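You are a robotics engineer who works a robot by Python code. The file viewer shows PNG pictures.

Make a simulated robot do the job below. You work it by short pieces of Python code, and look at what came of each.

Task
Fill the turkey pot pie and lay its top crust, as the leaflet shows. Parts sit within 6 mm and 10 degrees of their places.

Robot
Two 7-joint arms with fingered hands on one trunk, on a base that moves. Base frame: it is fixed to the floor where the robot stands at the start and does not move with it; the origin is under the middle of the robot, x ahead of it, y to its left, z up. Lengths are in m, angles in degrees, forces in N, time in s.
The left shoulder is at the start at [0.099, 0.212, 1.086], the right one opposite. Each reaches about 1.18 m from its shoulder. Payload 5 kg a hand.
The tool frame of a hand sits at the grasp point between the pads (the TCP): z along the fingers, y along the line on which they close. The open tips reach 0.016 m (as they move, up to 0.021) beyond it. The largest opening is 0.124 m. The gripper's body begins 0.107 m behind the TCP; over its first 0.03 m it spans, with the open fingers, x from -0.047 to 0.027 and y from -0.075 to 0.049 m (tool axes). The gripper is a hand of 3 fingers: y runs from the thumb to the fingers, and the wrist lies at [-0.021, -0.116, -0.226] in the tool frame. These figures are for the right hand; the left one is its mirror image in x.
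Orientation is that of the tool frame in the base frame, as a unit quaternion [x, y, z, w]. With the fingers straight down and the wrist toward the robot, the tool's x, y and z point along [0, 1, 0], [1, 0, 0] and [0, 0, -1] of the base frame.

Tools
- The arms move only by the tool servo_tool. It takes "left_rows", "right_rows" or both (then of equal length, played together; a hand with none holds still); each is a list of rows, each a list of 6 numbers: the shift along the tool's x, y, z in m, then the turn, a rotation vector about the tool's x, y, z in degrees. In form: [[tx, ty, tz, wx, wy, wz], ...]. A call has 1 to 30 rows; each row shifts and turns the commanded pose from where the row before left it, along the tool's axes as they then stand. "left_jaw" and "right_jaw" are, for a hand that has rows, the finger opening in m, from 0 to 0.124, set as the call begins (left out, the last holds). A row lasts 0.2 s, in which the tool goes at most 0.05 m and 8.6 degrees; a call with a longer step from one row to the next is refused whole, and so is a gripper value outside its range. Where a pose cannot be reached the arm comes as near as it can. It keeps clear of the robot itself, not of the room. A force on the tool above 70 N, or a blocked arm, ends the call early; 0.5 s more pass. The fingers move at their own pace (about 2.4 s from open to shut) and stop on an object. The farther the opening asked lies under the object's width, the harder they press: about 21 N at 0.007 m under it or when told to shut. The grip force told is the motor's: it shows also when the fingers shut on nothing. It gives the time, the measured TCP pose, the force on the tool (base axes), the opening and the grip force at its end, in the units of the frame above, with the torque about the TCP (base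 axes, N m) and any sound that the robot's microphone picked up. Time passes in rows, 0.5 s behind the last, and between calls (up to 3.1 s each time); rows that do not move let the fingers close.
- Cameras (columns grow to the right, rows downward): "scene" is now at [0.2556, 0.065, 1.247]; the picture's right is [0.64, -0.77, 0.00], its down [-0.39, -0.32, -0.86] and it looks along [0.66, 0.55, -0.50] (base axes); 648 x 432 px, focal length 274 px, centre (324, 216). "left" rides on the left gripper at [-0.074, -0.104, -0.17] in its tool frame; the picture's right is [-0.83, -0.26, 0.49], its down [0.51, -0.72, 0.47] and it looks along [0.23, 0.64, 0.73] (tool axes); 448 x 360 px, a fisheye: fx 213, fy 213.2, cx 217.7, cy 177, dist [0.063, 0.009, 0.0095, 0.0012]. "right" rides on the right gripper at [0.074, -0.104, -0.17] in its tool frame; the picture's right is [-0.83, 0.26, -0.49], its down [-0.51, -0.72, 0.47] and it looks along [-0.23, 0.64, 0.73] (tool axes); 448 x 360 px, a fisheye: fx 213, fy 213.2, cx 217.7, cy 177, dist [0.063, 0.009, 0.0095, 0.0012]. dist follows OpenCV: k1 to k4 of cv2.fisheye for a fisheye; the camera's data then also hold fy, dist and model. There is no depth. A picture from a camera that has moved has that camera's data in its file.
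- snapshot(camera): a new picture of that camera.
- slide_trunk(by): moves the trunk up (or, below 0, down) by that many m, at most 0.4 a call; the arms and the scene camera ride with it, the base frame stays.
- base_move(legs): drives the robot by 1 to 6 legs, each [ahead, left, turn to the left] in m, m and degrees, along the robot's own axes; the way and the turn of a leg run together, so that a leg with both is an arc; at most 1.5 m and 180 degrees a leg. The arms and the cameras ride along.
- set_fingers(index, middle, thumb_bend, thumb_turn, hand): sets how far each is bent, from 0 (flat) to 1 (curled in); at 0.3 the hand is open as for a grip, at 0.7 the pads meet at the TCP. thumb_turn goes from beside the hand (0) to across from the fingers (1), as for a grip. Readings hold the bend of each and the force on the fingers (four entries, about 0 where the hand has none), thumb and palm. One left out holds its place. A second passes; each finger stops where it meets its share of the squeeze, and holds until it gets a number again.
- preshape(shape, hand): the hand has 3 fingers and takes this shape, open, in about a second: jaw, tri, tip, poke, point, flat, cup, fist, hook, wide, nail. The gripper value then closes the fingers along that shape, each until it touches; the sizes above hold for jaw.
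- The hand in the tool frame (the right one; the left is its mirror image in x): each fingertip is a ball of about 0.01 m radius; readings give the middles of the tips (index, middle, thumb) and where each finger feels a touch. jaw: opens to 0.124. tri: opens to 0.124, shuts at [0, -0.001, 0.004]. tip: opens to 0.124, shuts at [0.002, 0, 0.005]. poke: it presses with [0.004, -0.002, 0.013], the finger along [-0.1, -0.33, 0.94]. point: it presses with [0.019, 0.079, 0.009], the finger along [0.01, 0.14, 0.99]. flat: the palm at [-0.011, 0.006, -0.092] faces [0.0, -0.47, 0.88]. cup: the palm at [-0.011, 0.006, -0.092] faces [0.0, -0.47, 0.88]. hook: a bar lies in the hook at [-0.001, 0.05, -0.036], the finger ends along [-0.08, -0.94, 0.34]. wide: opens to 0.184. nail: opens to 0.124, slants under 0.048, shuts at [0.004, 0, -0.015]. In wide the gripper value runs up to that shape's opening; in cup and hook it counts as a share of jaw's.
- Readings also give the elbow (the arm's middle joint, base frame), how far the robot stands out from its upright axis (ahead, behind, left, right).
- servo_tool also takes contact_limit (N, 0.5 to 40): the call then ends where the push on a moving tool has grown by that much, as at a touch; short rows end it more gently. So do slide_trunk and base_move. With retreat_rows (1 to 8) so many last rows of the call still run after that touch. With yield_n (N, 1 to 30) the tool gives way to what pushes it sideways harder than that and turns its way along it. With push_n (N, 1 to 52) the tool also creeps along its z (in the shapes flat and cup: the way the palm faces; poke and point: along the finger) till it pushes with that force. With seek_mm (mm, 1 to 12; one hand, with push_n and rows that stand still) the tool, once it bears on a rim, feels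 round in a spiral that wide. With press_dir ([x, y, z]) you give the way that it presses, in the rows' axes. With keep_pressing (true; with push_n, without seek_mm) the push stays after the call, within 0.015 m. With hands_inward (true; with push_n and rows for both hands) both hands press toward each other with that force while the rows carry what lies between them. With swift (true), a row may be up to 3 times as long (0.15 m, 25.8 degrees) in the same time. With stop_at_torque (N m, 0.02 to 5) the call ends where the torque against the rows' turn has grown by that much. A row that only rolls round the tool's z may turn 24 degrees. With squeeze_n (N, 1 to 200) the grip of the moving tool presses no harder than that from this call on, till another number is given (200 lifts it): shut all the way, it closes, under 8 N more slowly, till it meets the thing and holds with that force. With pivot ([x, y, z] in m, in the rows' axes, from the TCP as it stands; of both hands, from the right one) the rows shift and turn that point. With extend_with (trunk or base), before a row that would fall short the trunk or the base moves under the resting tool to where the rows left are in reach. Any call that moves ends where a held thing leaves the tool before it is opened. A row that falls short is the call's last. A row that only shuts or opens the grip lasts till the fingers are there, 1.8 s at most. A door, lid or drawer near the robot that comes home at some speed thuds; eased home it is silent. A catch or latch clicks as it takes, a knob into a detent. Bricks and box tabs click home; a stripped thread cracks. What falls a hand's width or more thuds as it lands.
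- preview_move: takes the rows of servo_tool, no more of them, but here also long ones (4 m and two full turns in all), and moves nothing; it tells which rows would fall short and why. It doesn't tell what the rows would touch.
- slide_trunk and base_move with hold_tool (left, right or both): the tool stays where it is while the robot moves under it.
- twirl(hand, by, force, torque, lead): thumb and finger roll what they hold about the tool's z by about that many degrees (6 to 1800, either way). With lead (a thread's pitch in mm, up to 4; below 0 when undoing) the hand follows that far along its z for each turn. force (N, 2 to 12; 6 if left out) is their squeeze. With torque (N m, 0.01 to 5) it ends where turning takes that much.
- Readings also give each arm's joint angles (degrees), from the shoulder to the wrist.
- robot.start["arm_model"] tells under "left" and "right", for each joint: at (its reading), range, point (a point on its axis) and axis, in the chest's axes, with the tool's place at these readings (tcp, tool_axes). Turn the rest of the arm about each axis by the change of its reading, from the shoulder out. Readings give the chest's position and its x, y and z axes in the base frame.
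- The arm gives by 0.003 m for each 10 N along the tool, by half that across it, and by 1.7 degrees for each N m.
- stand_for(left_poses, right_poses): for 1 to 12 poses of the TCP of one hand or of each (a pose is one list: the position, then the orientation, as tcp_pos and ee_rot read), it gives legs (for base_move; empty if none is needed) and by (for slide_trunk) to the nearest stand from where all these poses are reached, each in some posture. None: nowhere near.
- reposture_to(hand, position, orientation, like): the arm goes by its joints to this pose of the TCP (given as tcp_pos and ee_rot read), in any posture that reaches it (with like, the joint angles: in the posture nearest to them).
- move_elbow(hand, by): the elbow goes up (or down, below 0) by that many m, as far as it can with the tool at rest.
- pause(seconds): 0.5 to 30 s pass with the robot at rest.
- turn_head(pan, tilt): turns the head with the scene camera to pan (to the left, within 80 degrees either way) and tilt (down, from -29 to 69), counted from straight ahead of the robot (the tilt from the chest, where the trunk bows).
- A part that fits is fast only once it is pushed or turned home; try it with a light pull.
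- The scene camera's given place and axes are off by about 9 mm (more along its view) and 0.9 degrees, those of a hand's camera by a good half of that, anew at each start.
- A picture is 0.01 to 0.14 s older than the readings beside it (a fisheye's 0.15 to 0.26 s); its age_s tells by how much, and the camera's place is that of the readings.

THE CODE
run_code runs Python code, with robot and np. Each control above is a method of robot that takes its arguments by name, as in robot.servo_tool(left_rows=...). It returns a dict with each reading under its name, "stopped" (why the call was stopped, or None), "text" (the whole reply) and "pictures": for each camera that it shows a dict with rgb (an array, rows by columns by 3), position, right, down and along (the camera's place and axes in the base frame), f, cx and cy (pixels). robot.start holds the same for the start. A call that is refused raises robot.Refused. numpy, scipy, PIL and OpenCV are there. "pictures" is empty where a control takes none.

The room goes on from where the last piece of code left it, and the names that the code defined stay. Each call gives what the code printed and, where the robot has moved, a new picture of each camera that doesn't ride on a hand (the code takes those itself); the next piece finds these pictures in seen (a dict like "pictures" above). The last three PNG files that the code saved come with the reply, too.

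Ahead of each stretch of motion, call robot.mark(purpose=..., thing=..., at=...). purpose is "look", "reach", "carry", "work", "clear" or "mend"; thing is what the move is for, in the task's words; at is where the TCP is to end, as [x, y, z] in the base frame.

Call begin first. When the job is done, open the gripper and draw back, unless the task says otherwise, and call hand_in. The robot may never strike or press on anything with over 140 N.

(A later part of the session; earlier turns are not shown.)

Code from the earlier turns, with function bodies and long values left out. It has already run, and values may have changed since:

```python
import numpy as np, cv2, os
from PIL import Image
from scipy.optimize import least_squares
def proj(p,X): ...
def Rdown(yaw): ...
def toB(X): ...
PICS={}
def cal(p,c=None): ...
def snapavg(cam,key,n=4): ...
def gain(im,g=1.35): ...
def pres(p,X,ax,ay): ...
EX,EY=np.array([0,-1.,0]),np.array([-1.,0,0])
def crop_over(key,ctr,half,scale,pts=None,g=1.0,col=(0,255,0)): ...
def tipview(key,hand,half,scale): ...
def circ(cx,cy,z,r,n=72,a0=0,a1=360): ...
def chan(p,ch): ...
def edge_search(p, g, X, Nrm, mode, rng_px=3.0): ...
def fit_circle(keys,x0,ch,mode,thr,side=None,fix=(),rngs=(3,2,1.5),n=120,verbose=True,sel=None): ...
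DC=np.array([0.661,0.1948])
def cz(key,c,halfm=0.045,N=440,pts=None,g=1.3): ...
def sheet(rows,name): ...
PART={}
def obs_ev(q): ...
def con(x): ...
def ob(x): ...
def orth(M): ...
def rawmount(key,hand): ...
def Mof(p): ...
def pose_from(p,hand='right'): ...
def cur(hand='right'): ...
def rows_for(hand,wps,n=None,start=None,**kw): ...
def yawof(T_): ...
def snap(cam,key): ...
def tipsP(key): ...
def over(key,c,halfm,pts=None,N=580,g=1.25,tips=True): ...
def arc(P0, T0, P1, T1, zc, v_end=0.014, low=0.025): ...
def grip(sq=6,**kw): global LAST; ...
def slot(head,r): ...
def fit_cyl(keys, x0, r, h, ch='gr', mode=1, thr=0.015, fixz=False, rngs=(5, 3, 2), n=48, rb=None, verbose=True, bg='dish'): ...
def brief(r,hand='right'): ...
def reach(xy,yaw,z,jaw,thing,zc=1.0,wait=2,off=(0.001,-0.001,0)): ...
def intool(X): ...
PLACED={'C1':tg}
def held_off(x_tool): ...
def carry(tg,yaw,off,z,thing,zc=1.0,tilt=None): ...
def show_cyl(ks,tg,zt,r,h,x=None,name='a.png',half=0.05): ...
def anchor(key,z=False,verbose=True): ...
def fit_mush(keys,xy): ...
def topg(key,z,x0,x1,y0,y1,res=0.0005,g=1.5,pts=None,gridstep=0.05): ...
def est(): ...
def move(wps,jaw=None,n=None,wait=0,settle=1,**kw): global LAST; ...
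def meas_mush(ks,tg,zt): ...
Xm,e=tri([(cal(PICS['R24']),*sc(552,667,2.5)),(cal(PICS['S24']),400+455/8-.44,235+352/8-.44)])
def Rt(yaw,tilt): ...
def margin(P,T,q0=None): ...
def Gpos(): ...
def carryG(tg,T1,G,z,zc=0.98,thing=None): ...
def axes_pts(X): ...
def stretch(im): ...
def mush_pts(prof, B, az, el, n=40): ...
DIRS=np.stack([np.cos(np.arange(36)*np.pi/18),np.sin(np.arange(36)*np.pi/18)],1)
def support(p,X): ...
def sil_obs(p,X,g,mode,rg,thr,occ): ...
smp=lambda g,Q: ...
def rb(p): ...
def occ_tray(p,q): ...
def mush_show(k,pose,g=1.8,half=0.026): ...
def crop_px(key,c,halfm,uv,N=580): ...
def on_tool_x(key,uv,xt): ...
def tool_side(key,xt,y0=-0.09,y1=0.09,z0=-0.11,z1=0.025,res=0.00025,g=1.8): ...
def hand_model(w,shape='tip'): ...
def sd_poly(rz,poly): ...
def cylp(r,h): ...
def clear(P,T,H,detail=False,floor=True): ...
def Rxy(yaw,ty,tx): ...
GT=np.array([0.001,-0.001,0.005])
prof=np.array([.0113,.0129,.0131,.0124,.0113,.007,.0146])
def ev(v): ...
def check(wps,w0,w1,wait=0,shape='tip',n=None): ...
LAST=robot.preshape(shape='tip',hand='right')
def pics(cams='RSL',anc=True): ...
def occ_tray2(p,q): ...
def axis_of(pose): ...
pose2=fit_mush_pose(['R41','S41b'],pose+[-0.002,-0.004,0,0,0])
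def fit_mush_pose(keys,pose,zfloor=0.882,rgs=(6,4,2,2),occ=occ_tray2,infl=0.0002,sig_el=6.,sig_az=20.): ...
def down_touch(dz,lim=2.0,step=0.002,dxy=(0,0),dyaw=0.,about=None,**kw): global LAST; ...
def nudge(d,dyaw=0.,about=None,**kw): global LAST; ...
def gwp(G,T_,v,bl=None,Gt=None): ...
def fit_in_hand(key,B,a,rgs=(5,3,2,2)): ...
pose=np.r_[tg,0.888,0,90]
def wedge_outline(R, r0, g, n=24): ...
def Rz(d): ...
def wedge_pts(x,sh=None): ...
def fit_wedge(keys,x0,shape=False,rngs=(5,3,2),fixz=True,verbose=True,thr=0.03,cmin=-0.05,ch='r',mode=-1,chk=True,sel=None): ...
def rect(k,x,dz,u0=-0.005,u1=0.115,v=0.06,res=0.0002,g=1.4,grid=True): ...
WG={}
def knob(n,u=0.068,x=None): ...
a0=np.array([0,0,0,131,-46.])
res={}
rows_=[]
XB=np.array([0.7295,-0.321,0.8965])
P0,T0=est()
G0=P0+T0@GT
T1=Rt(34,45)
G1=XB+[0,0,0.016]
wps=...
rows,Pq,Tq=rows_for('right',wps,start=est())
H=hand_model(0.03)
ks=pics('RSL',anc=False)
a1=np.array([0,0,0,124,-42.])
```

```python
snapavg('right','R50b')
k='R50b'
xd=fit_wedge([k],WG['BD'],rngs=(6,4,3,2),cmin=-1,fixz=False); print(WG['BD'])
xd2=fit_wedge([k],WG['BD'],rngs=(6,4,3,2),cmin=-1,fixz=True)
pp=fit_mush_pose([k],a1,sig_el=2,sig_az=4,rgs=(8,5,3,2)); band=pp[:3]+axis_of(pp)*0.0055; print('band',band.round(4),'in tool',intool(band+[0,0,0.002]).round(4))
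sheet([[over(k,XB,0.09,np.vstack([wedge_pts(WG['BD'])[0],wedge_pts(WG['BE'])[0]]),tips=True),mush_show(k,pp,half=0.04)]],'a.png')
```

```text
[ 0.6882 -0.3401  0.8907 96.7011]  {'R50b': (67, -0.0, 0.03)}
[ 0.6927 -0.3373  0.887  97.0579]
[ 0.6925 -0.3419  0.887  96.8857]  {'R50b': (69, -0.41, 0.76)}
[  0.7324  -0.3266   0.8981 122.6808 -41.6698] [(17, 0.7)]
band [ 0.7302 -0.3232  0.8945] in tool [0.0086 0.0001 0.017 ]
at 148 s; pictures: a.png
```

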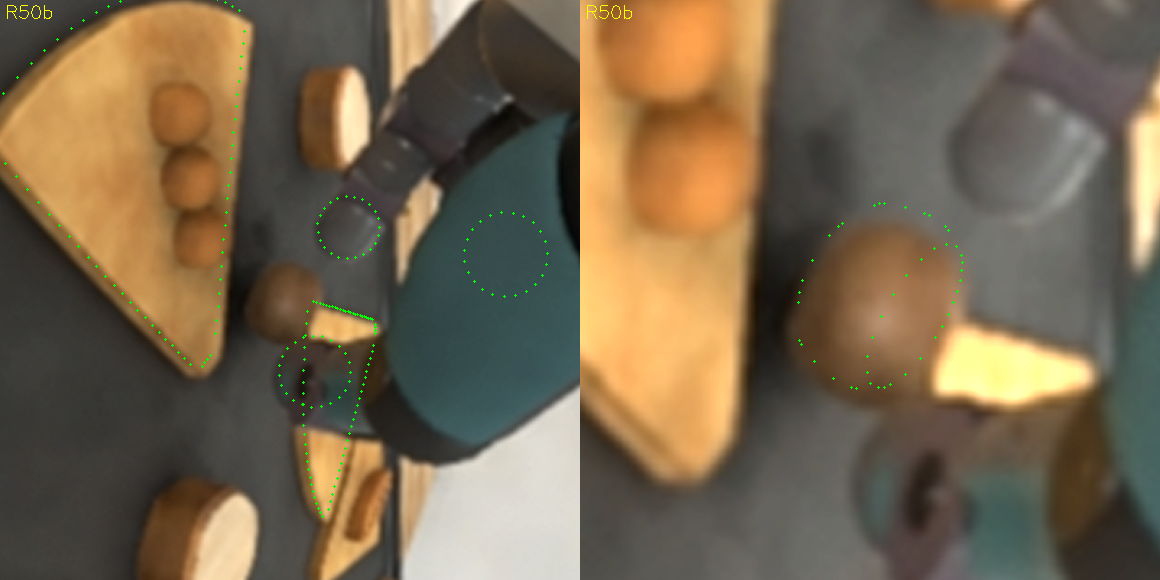

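```python
dW=xd[:3]-WG['BD'][:3]
a2=a1.copy(); a2[:3]+=dW
occ=lambda p,q:(smp(chan(p,'br'),q+3*DIRS)>0.75)&(smp(chan(p,'r'),q+3*DIRS)<0.3)
pp=fit_mush_pose([k],a2,zfloor=0.882+dW[2],sig_el=2,sig_az=4,rgs=(4,3,2),occ=occ); band=pp[:3]+axis_of(pp)*0.0055; print('band',band.round(4),'in tool',intool(band).round(4), 'pred',(a2[:3]+axis_of(a2)*0.0055).round(4))
Pc,Tc=cur(); print('G now',(Pc+Tc@GT).round(4), 'delta',((band-(Pc+Tc@GT))*1000).round(1), 'delta along tool y',((band-(Pc+Tc@GT))@Tc[:,1]*1000).round(1))
sheet([[mush_show(k,a2,half=0.04),mush_show(k,pp,half=0.04)]],'a.png')
```

```text
[  0.724   -0.3265   0.9018 123.9239 -41.9055] [(20, 0.68)]
band [ 0.7218 -0.3231  0.8981] in tool [ 0.0109 -0.0068  0.0125] pred [ 0.725  -0.3237  0.8982]
G now [ 0.7275 -0.3212  0.9103] delta [ -5.8  -1.9 -12.3] delta along tool y -5.8
at 148 s; pictures: a.png
```

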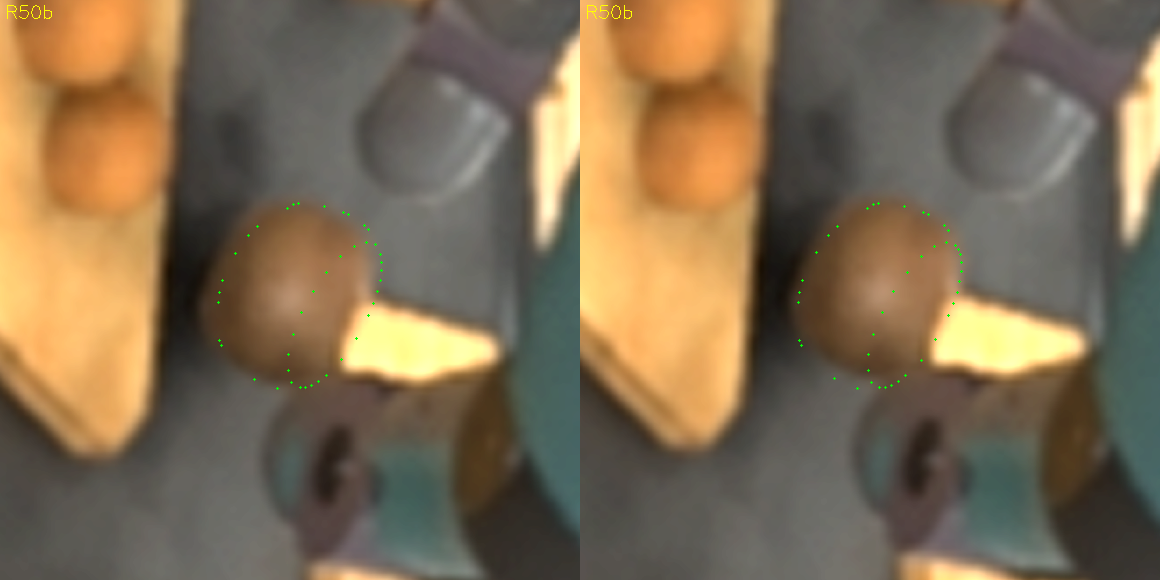

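```python
def tie(k,names,fixz=False,verbose=True):
    # a copy of the picture whose camera is shifted so that the wedges sit at their known places
    ds=[fit_wedge([k],WG[n],rngs=(6,4,3,2),cmin=-1,fixz=fixz,verbose=verbose)[:3]-WG[n][:3] for n in names]; d=np.mean(ds,0)
    PICS[k+'t']=dict(PICS[k]); PICS[k+'t']['position']=PICS[k]['position']-d; print(k,'tie',(d*1000).round(1)); return d
for k_ in ['R24','R26','R28','R30','R50b']: tie(k_,['BD'],fixz=(k_=='R24'))
prof0=prof.copy(); prof=np.array([0.0104,0.0127,0.0131,0.0126,0.0112,0.007,0.015])
def occ(p,q): return (smp(chan(p,'br'),q+3*DIRS)>0.75)&(smp(chan(p,'r'),q+3*DIRS)<0.34)
pp=fit_mush_pose(['R24t','R26t','R28t','R30t','R50bt'],a1,zfloor=0.882,sig_el=2,sig_az=4,rgs=(6,4,3,2),occ=occ); band=pp[:3]+axis_of(pp)*0.0055; print('band',band.round(4))
sheet([[mush_show(k_,pp,half=0.026)[::1,::1] for k_ in ['R26t','R28t','R50bt']]],'a.png')
```

```text
[ 0.6951 -0.3351  0.887  97.1689]  {'R24': (76, -0.0, 0.19)}
R24 tie [2.4 2.2 0. ]
[ 0.6935 -0.3367  0.8872 96.9377]  {'R26': (76, 0.0, 0.18)}
R26 tie [0.8 0.6 0.2]
[ 0.6951 -0.3342  0.8887 96.7608]  {'R28': (61, 0.03, 0.17)}
R28 tie [2.4 3.1 1.7]
[ 0.6945 -0.3352  0.8875 96.5437]  {'R30': (68, -0.0, 0.18)}
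R30 tie [1.8 2.1 0.5]
[ 0.6882 -0.3401  0.8907 96.7011]  {'R50b': (67, -0.0, 0.03)}
R50b tie [-4.5 -2.7  3.7]
[  0.7306  -0.3267   0.8976 121.5589 -41.9113] [(35, 0.41), (36, 0.36), (33, 0.38), (31, 0.31), (15, 0.81)]
band [ 0.7285 -0.3233  0.8939]
at 148 s; pictures: a.png
```

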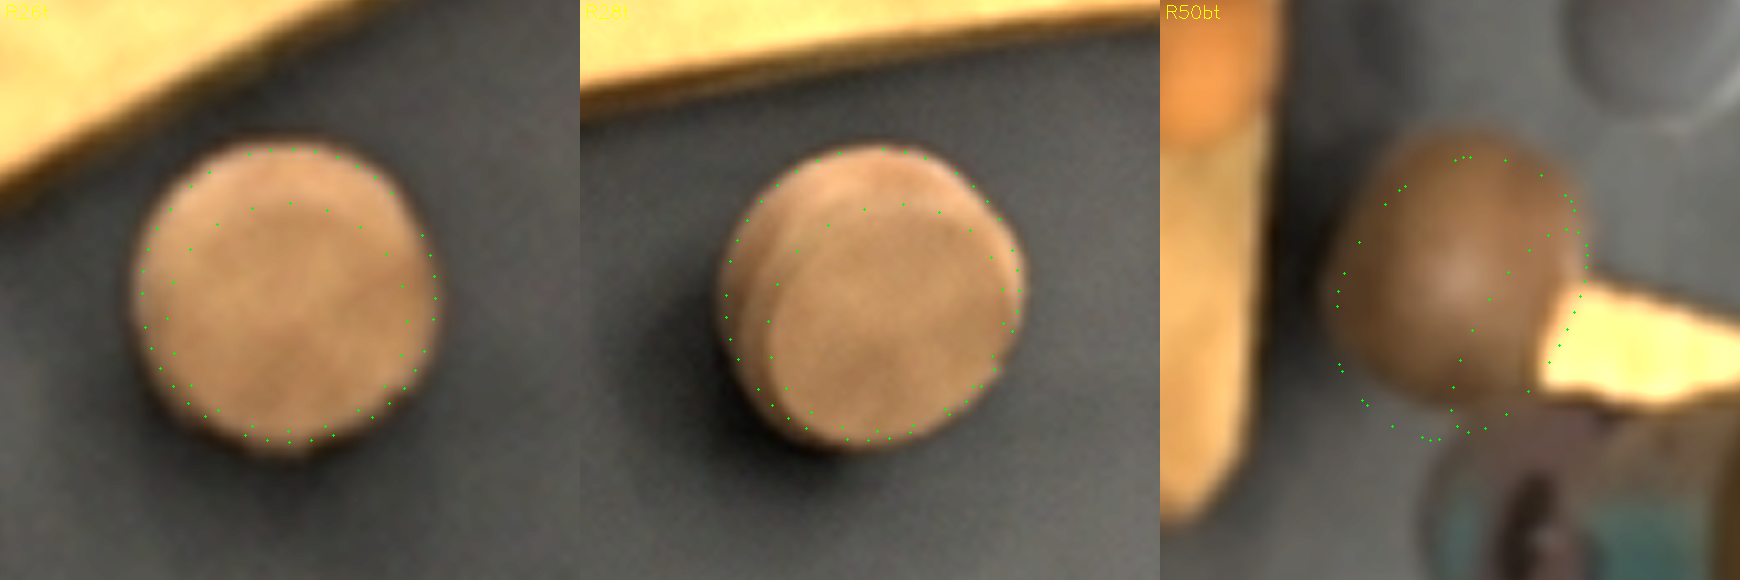

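```python
down_touch(0.013,lim=2.0,step=0.003,dxy=(-0.0037,-0.0019))
snapavg('right','R51'); k='R51'
d=tie(k,['BD'])
Pc,Tc=cur(); G=Pc+Tc@GT; print('G',G.round(4),'G tied',(G-d).round(4))
a3=pp.copy(); a3[:3]=G-axis_of(a3)*0.0055
sheet([[mush_show(k,a3,half=0.04),mush_show(k+'t',pp,half=0.04),over(k,G,0.04,np.linspace(G-Tc[:,1]*0.02,G+Tc[:,1]*0.02,21),g=1.8)]],'a.png')
```

```text
t 149.9 stop  P [ 0.7238 -0.3195  0.9034] rd [ 0.7236 -0.3201  0.9032] yaw 33.7 F [-0.7 -0.2 -0.1] w 0.0298 ff [0.0, 0.0, 0.0, 0.1, 0.1, 0.1] q [90, 64, -71, 126, 21, -73, 18]
    ['right_fingertips: [[0.0016, 0.0253, 0.005], [-0.0131, -0.0051, -0.0571], [-0.0001, -0.0256, 0.0036]]']
[ 0.6864 -0.3394  0.8929 96.7448]  {'R51': (62, -0.02, 0.08)}
R51 tie [-6.3 -2.   5.9]
G [ 0.7245 -0.3224  0.8992] G tied [ 0.7308 -0.3203  0.8933]
at 150 s; pictures: scene, a.png
```

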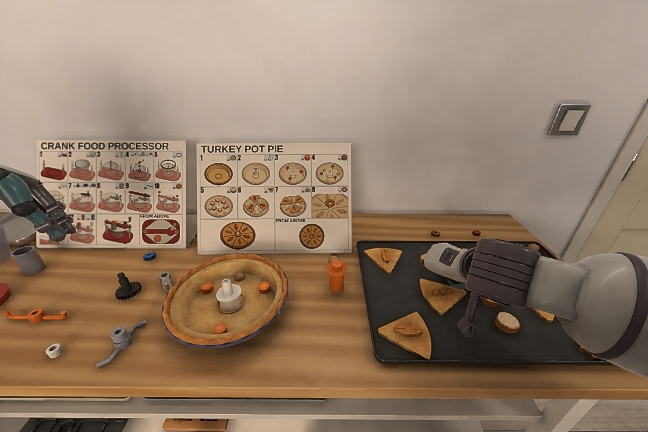

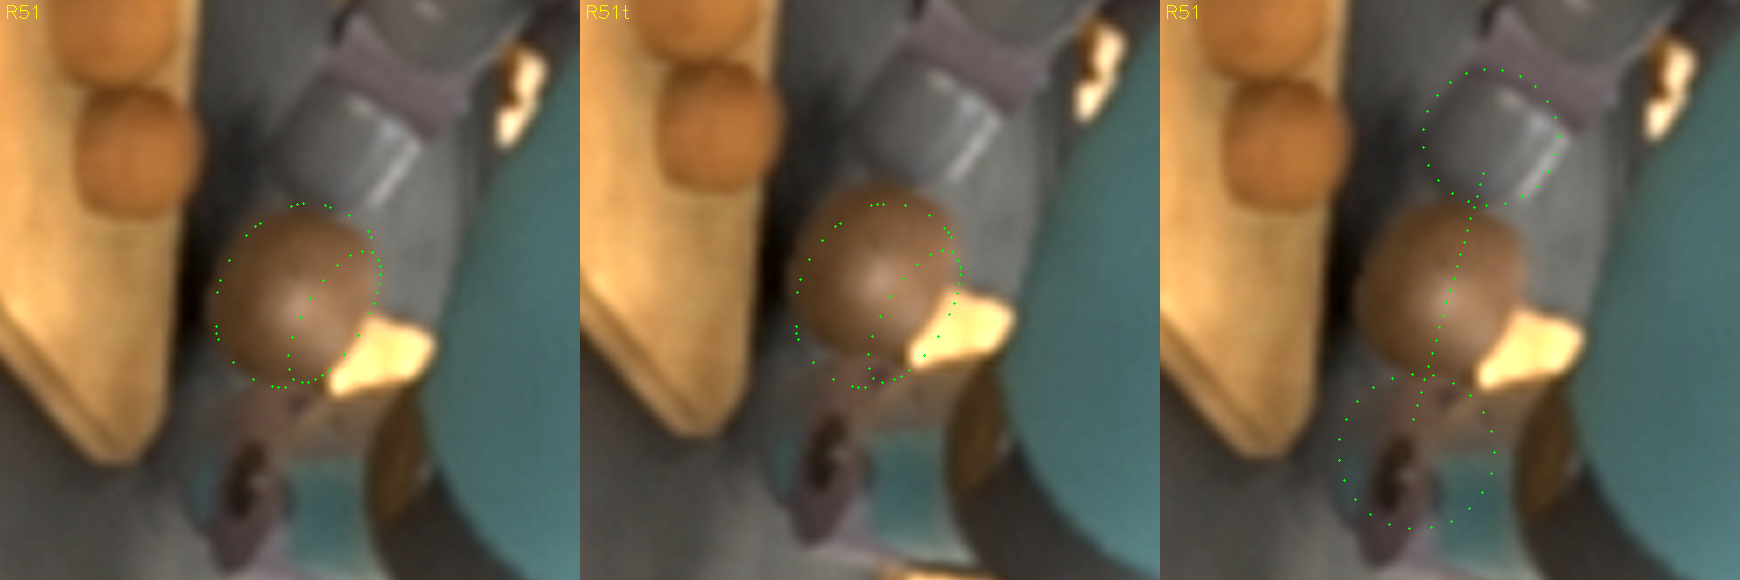

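```python
down_touch(0.007,lim=1.5,step=0.001)
snapavg('right','R52'); k='R52'
Pc,Tc=cur(); G=Pc+Tc@GT; print('G',G.round(4))
xd=fit_wedge([k],WG['BD']+[-.004,-.002,.004,0],rngs=(4,3,2),cmin=-1,fixz=False)
a3=pp.copy(); a3[:3]=G-axis_of(a3)*0.0055
sheet([[mush_show(k,a3,half=0.04),over(k,np.r_[knob('BD'),0.89],0.075,wedge_pts(xd)[0]),cv2.resize(gain(PICS[k]['rgb'],1.4),(722,580))]],'a.png')
```

```text
t 151.6 stop stopped in row 6 (right hand): the force on the tool changed P [ 0.7238 -0.3182  0.8989] rd [ 0.7244 -0.3199  0.8988] yaw 33.8 F [-0.9  0.2 -0.6] w 0.0286 ff [0.2, 0.0, 0.1, 0.1, 0.1, 0.0] q [90, 64, -71, 126, 21, -73, 18]
    ['right_fingertips: [[0.0004, 0.0247, 0.005], [-0.0131, -0.0051, -0.0571], [-0.0001, -0.0256, 0.0036]]']
G [ 0.7245 -0.3211  0.8946]
[ 0.687  -0.3387  0.8905 96.8924]  {'R52': (62, 0.01, 0.14)}
at 152 s; pictures: scene, a.png
```

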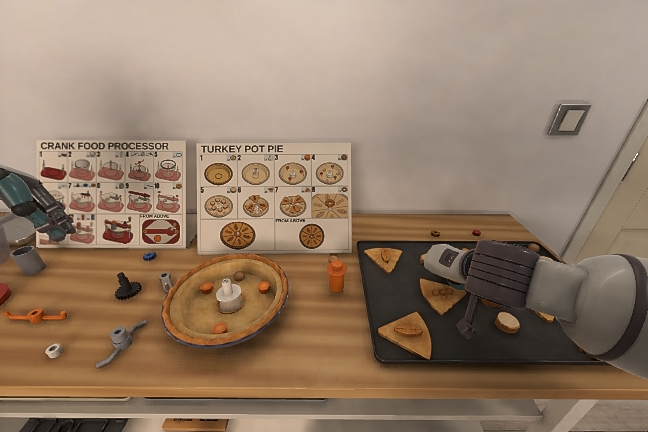

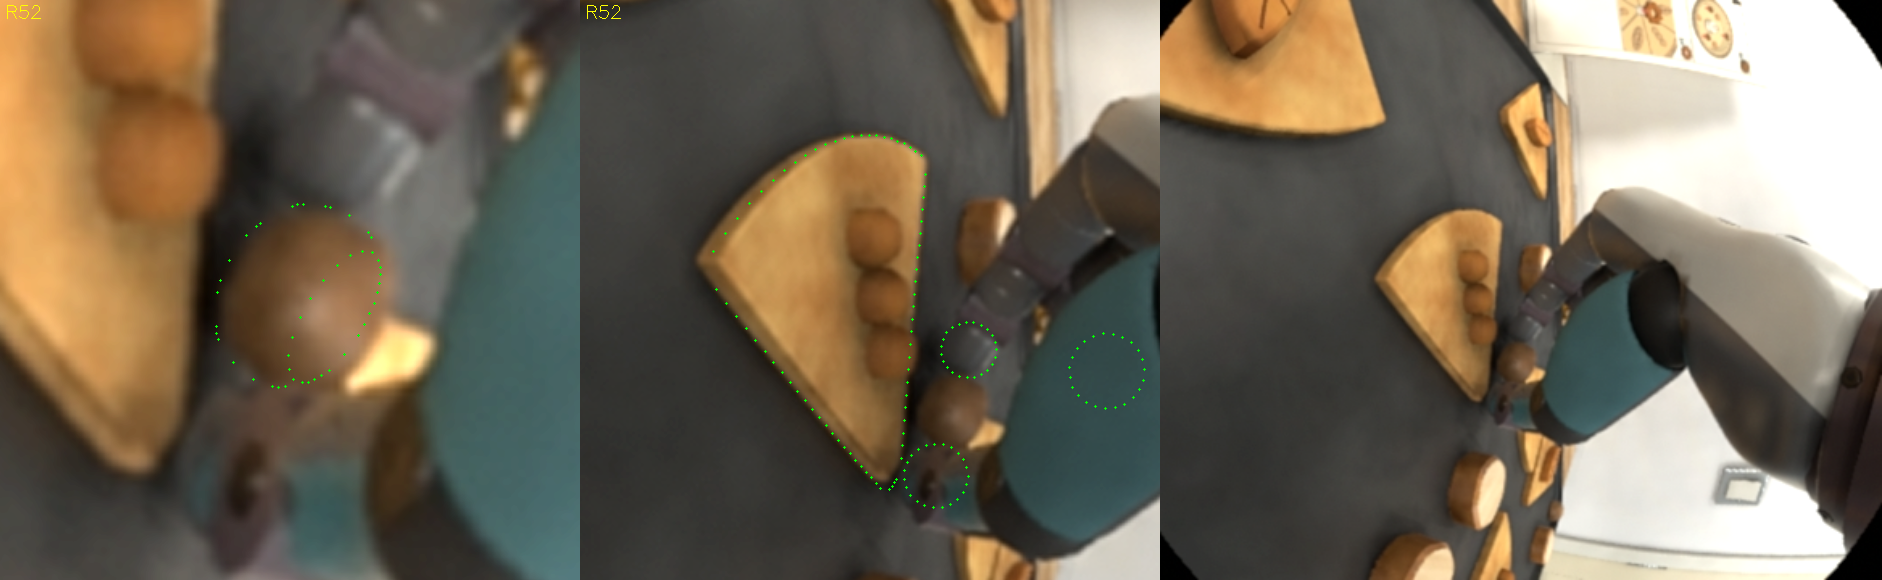

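```python
def tie2(k,names,turk=(),d0=(0,0,0),t=0.005,rngs=(6,4,3,2),freet=False,show=True):
    # shift of the scene in this picture from the silhouettes (far top edges, near foot edges) of wedges against the tray
    p=cal(PICS[k]); d=np.array(d0,float); br=chan(p,'br'); g=chan(p,'r')
    for rg in rngs:
        D=[]
        for n in names:
            X,N,I=wedge_pts(WG[n]); v=X+d-p['position']; v/=np.linalg.norm(v,axis=1,keepdims=True); near=((v*N).sum(1)<0)*1.0
            Xs=X+d-np.outer(near,[0,0,t]); Tg_=np.cross([0,0,1],N)
            q,nn,st_,ok=edge_search(p,g,Xs,(N,Tg_),-1,rg)
            q2,n2,s2,ok2=edge_search(p,br,Xs,(N,Tg_),1,rg)
            q[near>0]=q2[near>0]; ok=np.where(near>0,ok2&(s2>0.03),ok&(st_>0.03))
            ok&=(smp(br,q-2.5*nn)<0.6)&(smp(br,q+3*nn)>0.7)
            D.append((X[ok],near[ok],q[ok],nn[ok]))
        def f(y,split=False):
            tt=y[3] if freet else t
            o=[((proj(p,X+y[:3]-np.outer(ne,[0,0,tt]))-q)*nn).sum(1) if len(X) else np.zeros(0) for X,ne,q,nn in D]
            return o if split else np.concatenate(o+[[(y[3]-0.005)/0.002],y[:3]/0.01])
        y=least_squares(f,np.r_[d,t],loss='soft_l1',f_scale=0.5,x_scale=0.001).x; d=y[:3]; t=y[3] if freet else t
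    if show: print(k,'shift mm',(d*1000).round(1),'t',round(t*1000,1),[(len(e),round(float(np.abs(e).mean()),2)) for e in f(y,True) if len(e)])
    PICS[k+'t']=dict(PICS[k]); PICS[k+'t']['position']=PICS[k]['position']-d
    return d
for k_ in ['R50b','R51','R52']:
    tie2(k_,['BD'],d0=(-.002,-.002,.002)); d=tie2(k_,['BD','LA','LC'],d0=(-.002,-.002,.002),freet=True)
pts=np.vstack([wedge_pts(WG[n])[0] for n in ['BD','LA','LC','BE','BF']]+[circ(*PART[n],24) for n in ['T1','T2','T3']])
Image.fromarray(crop_over('R52t',(200,180),180,3,pts,g=1.4)).save('a.png')
```

```text
R50b shift mm [-1.7 -2.4  2.4] t 5.0 [(75, 0.32)]
R50b shift mm [ 1.  -3.1  1. ] t 6.9 [(74, 0.36), (16, 1.48), (74, 0.27)]
R51 shift mm [-2.6 -1.5  4.4] t 5.0 [(71, 0.42)]
R51 shift mm [ 1.2 -2.5  2.9] t 7.5 [(72, 0.46), (22, 1.37), (73, 0.3)]
R52 shift mm [-2.1 -0.8  2. ] t 5.0 [(72, 0.43)]
R52 shift mm [ 1.9 -1.7  0.3] t 7.6 [(70, 0.41), (21, 1.29), (71, 0.36)]
at 152 s; pictures: a.png
```

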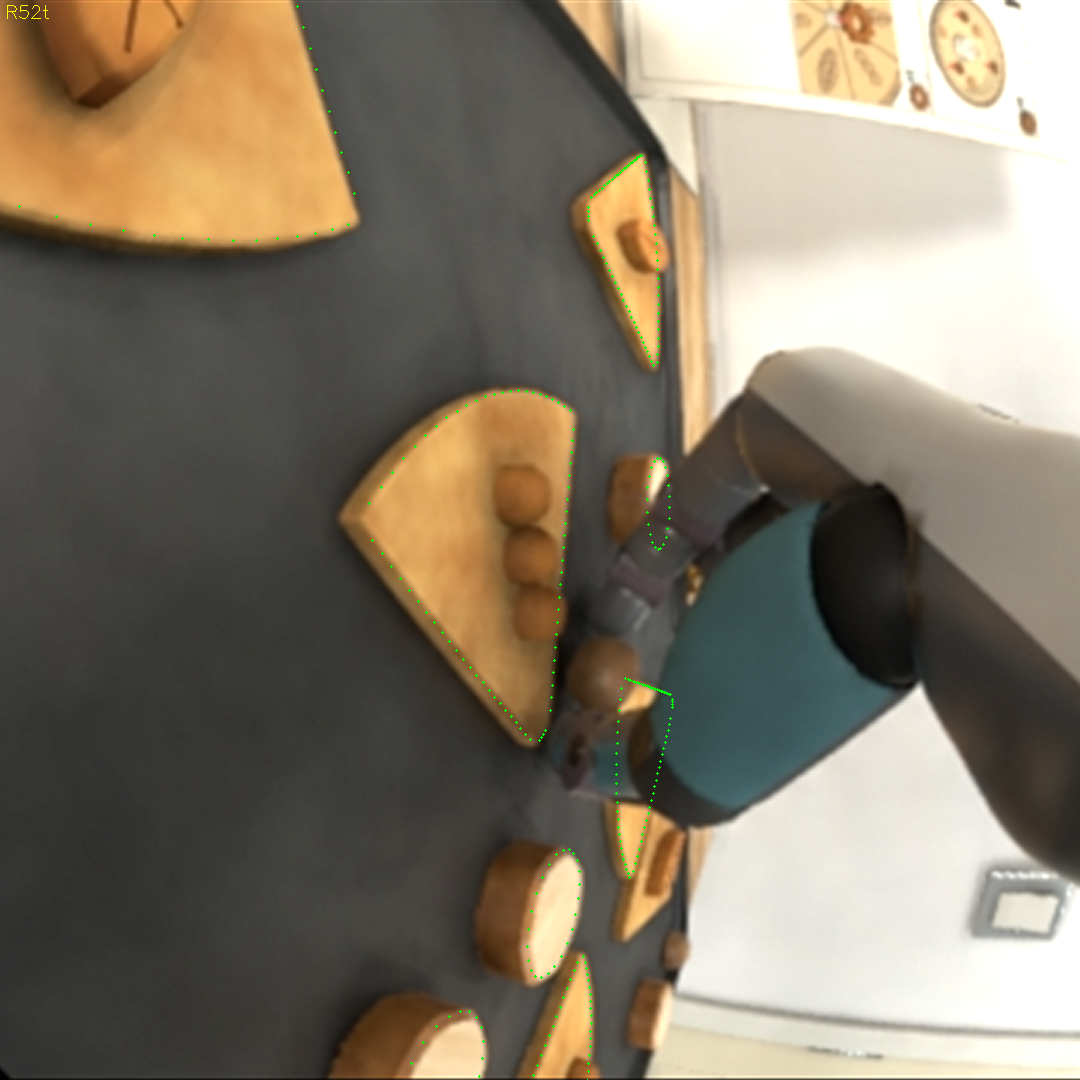

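```python
nudge([0.0027,-0.0026,0.0008])
grip(2.5)
snapavg('right','R53'); k='R53'
f=np.array(LAST['right_fingertips']); Gt=(f[0]+f[2])/2; Pc,Tc=cur(); G=Pc+Tc@Gt; print('Gt',Gt,'G',G.round(4))
a3=pp.copy(); a3[:3]=G-axis_of(a3)*0.0055
sheet([[mush_show(k,a3,half=0.03),over(k,G,0.03,np.linspace(G-Tc[:,1]*0.02,G+Tc[:,1]*0.02,21),g=1.8)]],'a.png')
```

```text
t 152.3 stop  P [ 0.7273 -0.3228  0.8992] rd [ 0.7271 -0.3237  0.9001] yaw 33.7 F [ 0.1  0.2 -0.7] w 0.0286 ff [0.0, 0.1, 0.0, 0.1, 0.1, 0.0] q [90, 64, -71, 125, 21, -72, 18]
    ['right_fingertips: [[0.0024, 0.0246, 0.005], [-0.0131, -0.0051, -0.0571], [-0.0001, -0.0256, 0.0036]]']
t 153.4 stop  P [ 0.7272 -0.3226  0.8996] rd [ 0.7272 -0.3235  0.9005] yaw 33.7 F [ 0.4 -0.3  1.8] w 0.0205 ff [3.8, 0.0, 0.0, 0.0, 2.3, 0.1] q [90, 64, -71, 125, 21, -72, 18]
    ['right_mean force: [0.01, 0.05, 0.58]', 'right_fingertips: [[0.002, 0.0192, 0.0059], [-0.0121, -0.0056, -0.0608], [0.0002, -0.0222, 0.0031]]', 'right_touch: [[0.0038, 0.0159, 0.0088], -, [0.0004, -0.0126, 0.0006]]']
Gt [ 0.0011 -0.0015  0.0045] G [ 0.7273 -0.3254  0.8957]
at 153 s; pictures: scene, a.png
```

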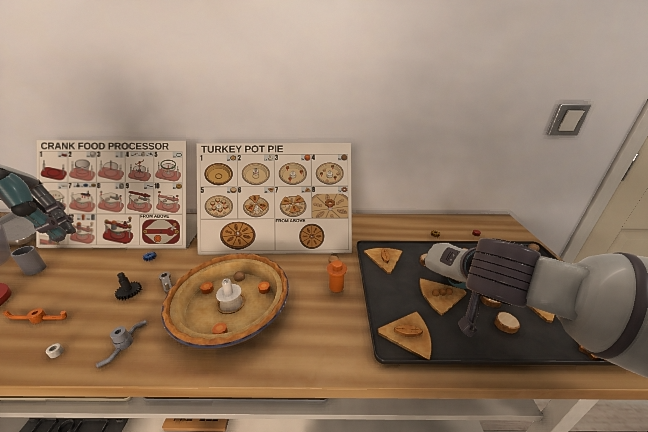

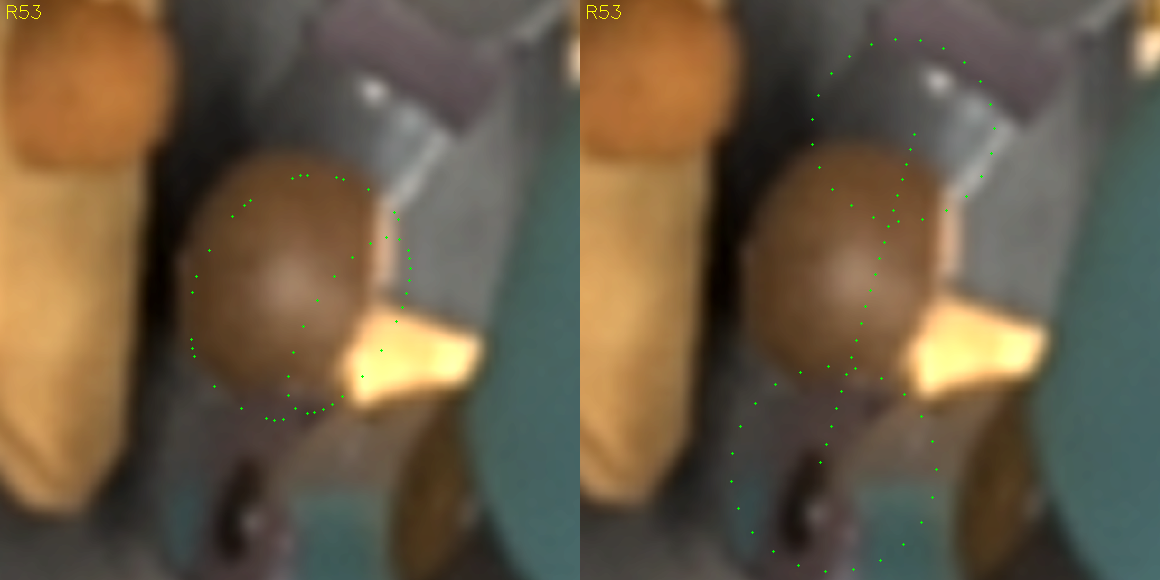

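```python
k='R53'; p=cal(PICS[k])
# silhouette points read off the 580 px crop centred on the model's mean
Xc=mush_pts(prof,a3[:3],*a3[3:]).mean(0); s_=pres(p,Xc,EX,EY)[0]*1000*0.03; sc=290/s_; u0=proj(p,Xc)[0]
sil=np.array([(290,150),(255,155),(225,178),(195,215),(182,260),(184,310),(200,355),(235,388),(280,395),(325,385),(345,362),(362,325),(398,270),(400,225),(385,195),(350,165)],float)
silp=u0+(sil-290)/sc
bas=u0+(np.array([(380,200),(376,250),(370,295)],float)-290)/sc
def hull_d(uv,q):
    h=cv2.convexHull((uv*100).astype(np.float32)); return np.array([cv2.pointPolygonTest(h,(float(a*100),float(b*100)),True) for a,b in q])/100
for el0,az0 in [(-75,124),(-50,70),(-60,100)]:
    def f(y):
        X=mush_pts(prof,y[:3],*y[3:],n=60); uv=proj(p,X)
        c=y[:3]+axis_of(y)*0.0055
        return np.r_[hull_d(uv,silp),hull_d(uv[:60],bas)*0.7,((c-G)@Tc[:,1])/0.001]
    y0=np.r_[G,az0,el0]; y0[:3]=G+[-.002,.003,0]-axis_of(y0)*0.0055
    r_=least_squares(f,y0,diff_step=[2e-4,5e-4,2e-4,5e-3,5e-3],x_scale=[.001,.001,.001,5,5]); y=r_.x
    c=y[:3]+axis_of(y)*0.0055; e_=Rdown(33.7)[:,0]
    print(y.round(4),'cost %.2f'%r_.cost,'band-G: e %.1f z %.1f'%((c-G)@e_*1000,(c-G)[2]*1000),'axis in (e,y,z)',np.round([axis_of(y)@e_,axis_of(y)@Tc[:,1],axis_of(y)[2]],2),'lowest',mush_pts(prof,y[:3],*y[3:])[:,2].min().round(4))
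sheet([[mush_show(k,y,half=0.03)]],'a.png')
```

```text
[  0.7236  -0.3226   0.9011  52.2257 -72.3735] cost 2.32 band-G: e 4.9 z 0.2 axis in (e,y,z) [ 0.1   0.29 -0.95] lowest 0.8847
[  0.7236  -0.3226   0.9011  52.1985 -72.3632] cost 2.32 band-G: e 4.9 z 0.2 axis in (e,y,z) [ 0.1   0.29 -0.95] lowest 0.8847
[  0.7269  -0.3241   0.8996 128.6043 -46.433 ] cost 2.49 band-G: e 5.1 z -0.1 axis in (e,y,z) [ 0.69 -0.06 -0.72] lowest 0.8832
at 153 s; pictures: a.png
```

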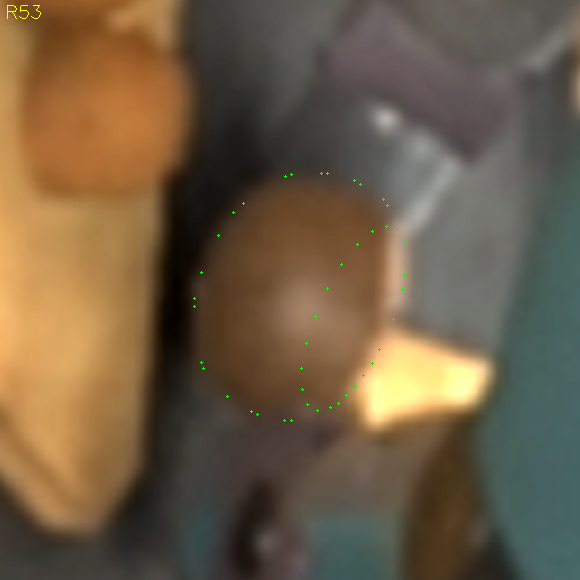

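```python
snapavg('right','R53b',n=8); snapavg('scene','S53',n=4); snapavg('left','L53',n=8)
sheet([[over(k_,G,0.022,None,tips=False,g=2.0) for k_ in ['R51','R52','R53b']],[over('S53',G,0.06,np.array([G]),tips=False,g=1.6),over('L53',G,0.12,np.array([G]),tips=False,g=1.6),over('R53b',G,0.06,None,tips=False,g=2.0)]],'a.png')
```

```text
at 153 s; pictures: a.png
```

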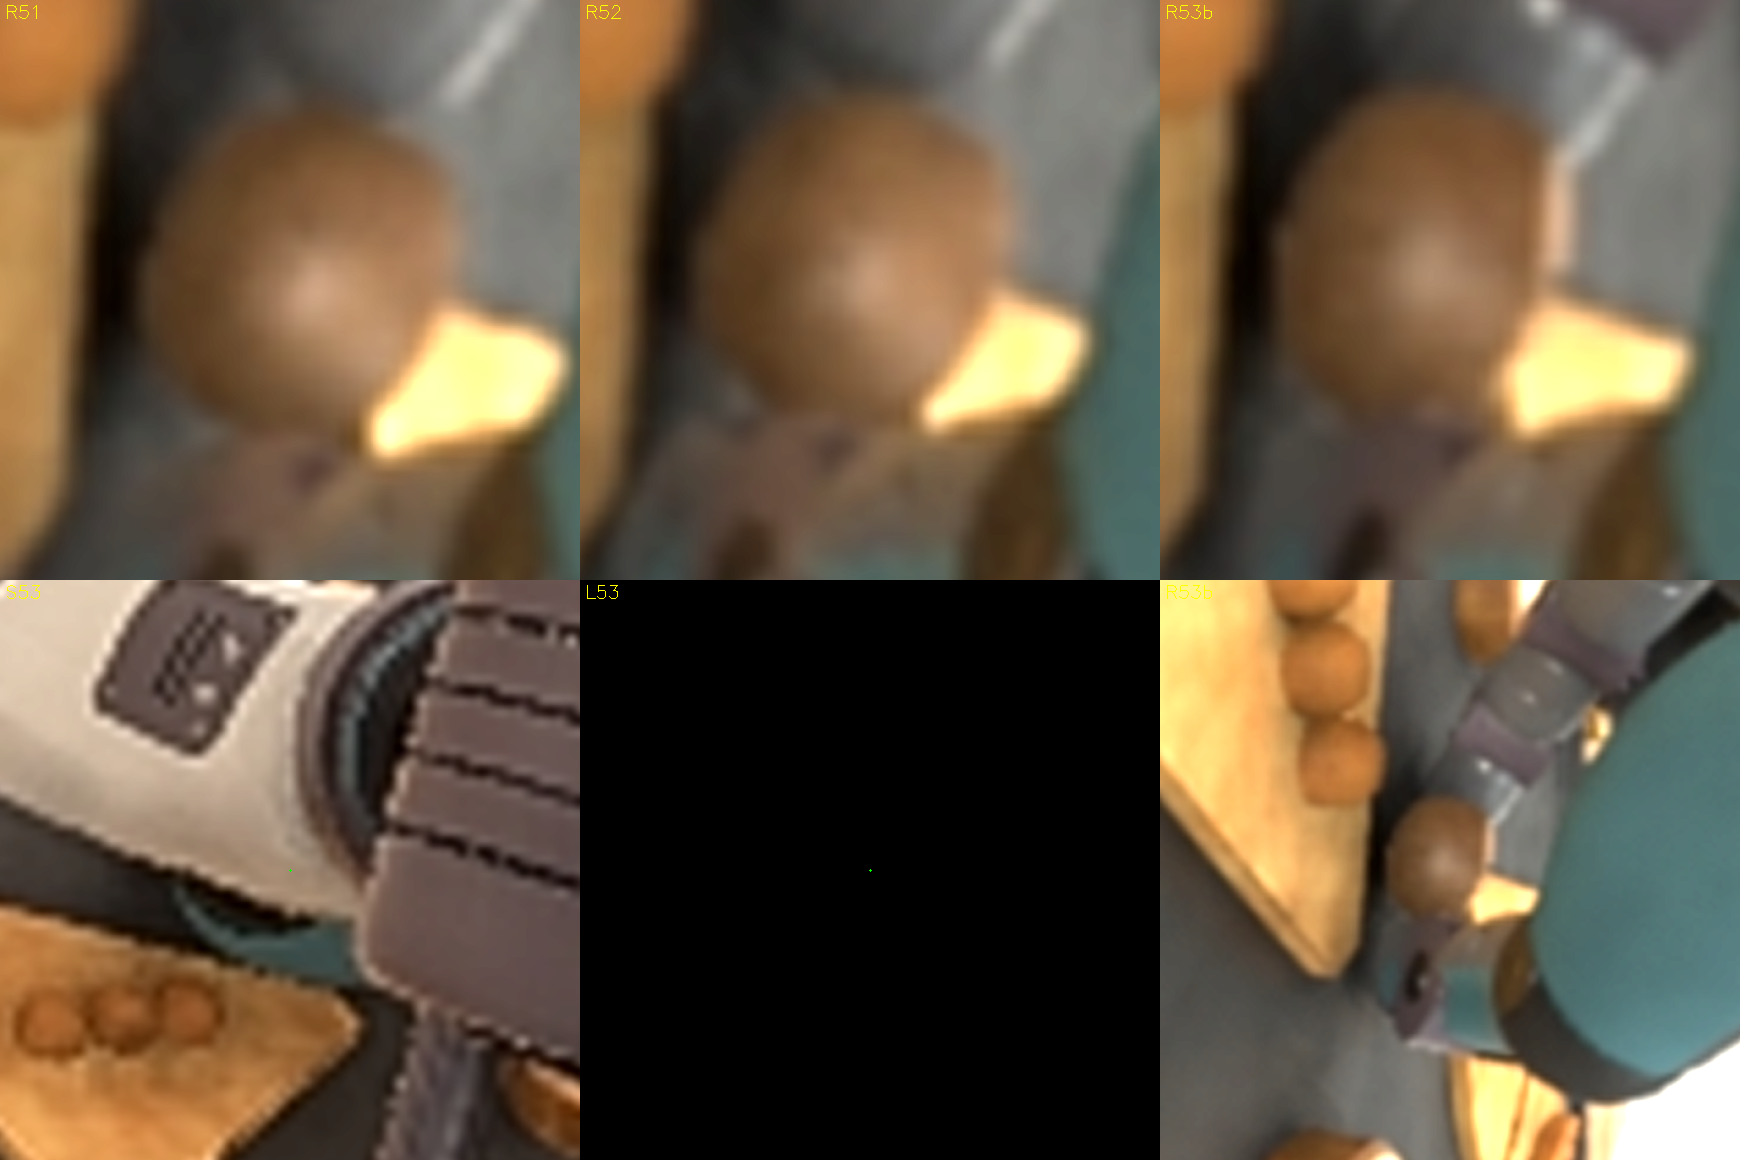

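```python
P0,T0=est(); G0=P0+T0@GT; G1=np.array([G0[0]+0.001,G0[1],0.903]); T1=Rt(34,-35)
wps=[gwp(G0+[0,0,0.004],T0,0.01,0.0001)]+[gwp(G0+(G1-G0)*[f_,f_,0]+[0,0,0.905-G0[2]],Rt(34,45-80*f_),0.03,0.0001) for f_ in (0.1,0.2,0.3,0.4,0.5,0.6,0.7,0.8,0.9)]+[gwp(G1,T1,0.03)]
rows,Pq,Tq=rows_for('right',wps,start=est()); print(len(rows),np.array([P_+T_@GT for P_,T_ in zip(Pq,Tq)]).round(4)[:,2], margin(Pq[-1],Tq[-1]))
robot.mark(purpose='mend',thing='mushroom',at=toB(G1-T1@GT).tolist())
move(wps)
snapavg('right','R54'); k='R54'; Pc,Tc=cur(); G=Pc+Tc@GT; print(G.round(4))
sheet([[over(k,G,0.03,None,tips=False,g=2.0),over(k,G,0.1,wedge_pts(WG['BD'])[0],tips=False,g=1.5)]],'a.png')
```

```text
13 [0.8957 0.9005 0.9034 0.905  0.905  0.905  0.905  0.905  0.905  0.905  0.905  0.9046 0.9035 0.903 ] (44, [74, 58, -38, 87, 108, -71, -10])
rows 14 t 156.5 stop  P [ 0.733  -0.3288  0.9082] rd [ 0.7331 -0.3287  0.9065] yaw 34.2 F [ 0.3  0.1 -0.6] w 0.0206 ff [2.3, 0.1, 0.0, 0.1, 2.3, 0.0] q [87, 64, -57, 87, 118, -64, -13]
    ['right_fingertips: [[0.002, 0.0192, 0.0059], [-0.0115, -0.005, -0.0624], [0.0002, -0.0222, 0.0031]]', 'right_touch: [[0.0021, 0.0117, 0.0028], -, [0.0024, -0.0123, 0.0015]]']
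    err mm [ 1.4 -1.   1.7] deg [ 0.28 -0.1   0.19]
[ 0.7301 -0.3263  0.9047]
at 157 s; pictures: scene, a.png
```

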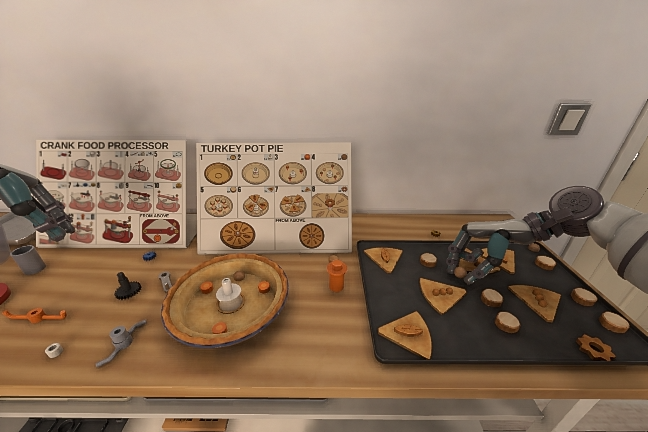

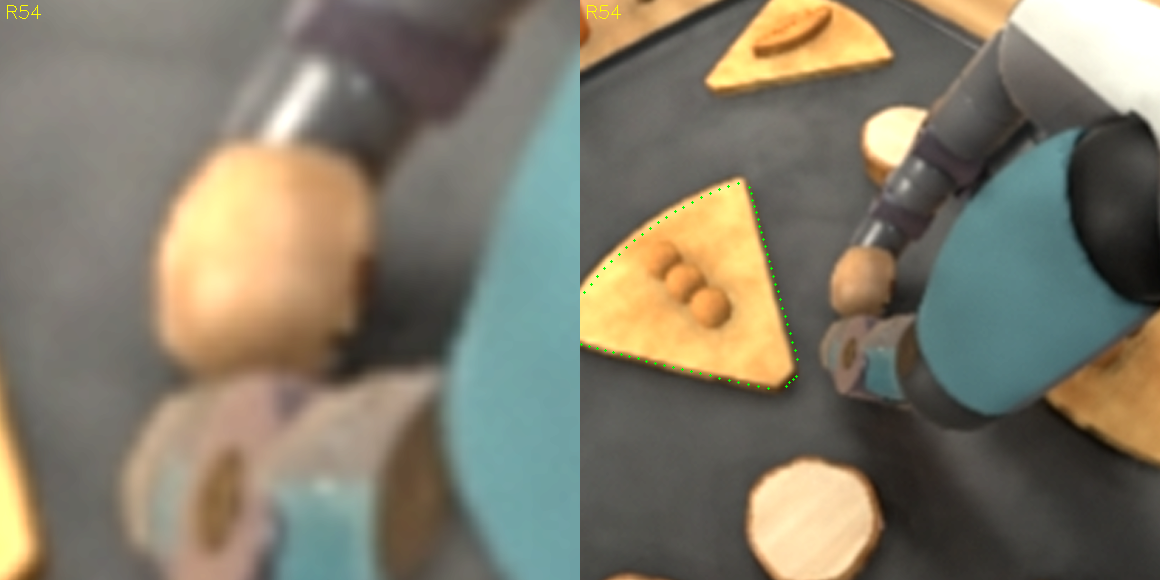

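```python
snapavg('scene','S54',n=6); snapavg('right','R54b',n=8)
e_=Rdown(34)[:,0]
ims=[]
for el in (-10,10,30):
    y=np.r_[G,124,el]; y[:3]=G+[0,0,0.004]+e_*0.001-axis_of(y)*0.0055
    ims.append([mush_show('R54b',y,half=0.025,g=1.4),mush_show('S54',y+[0,0,-0.002,0,0],half=0.025,g=2.0)])
sheet([[i[0] for i in ims],[i[1] for i in ims]],'a.png')
```

```text
at 157 s; pictures: a.png
```

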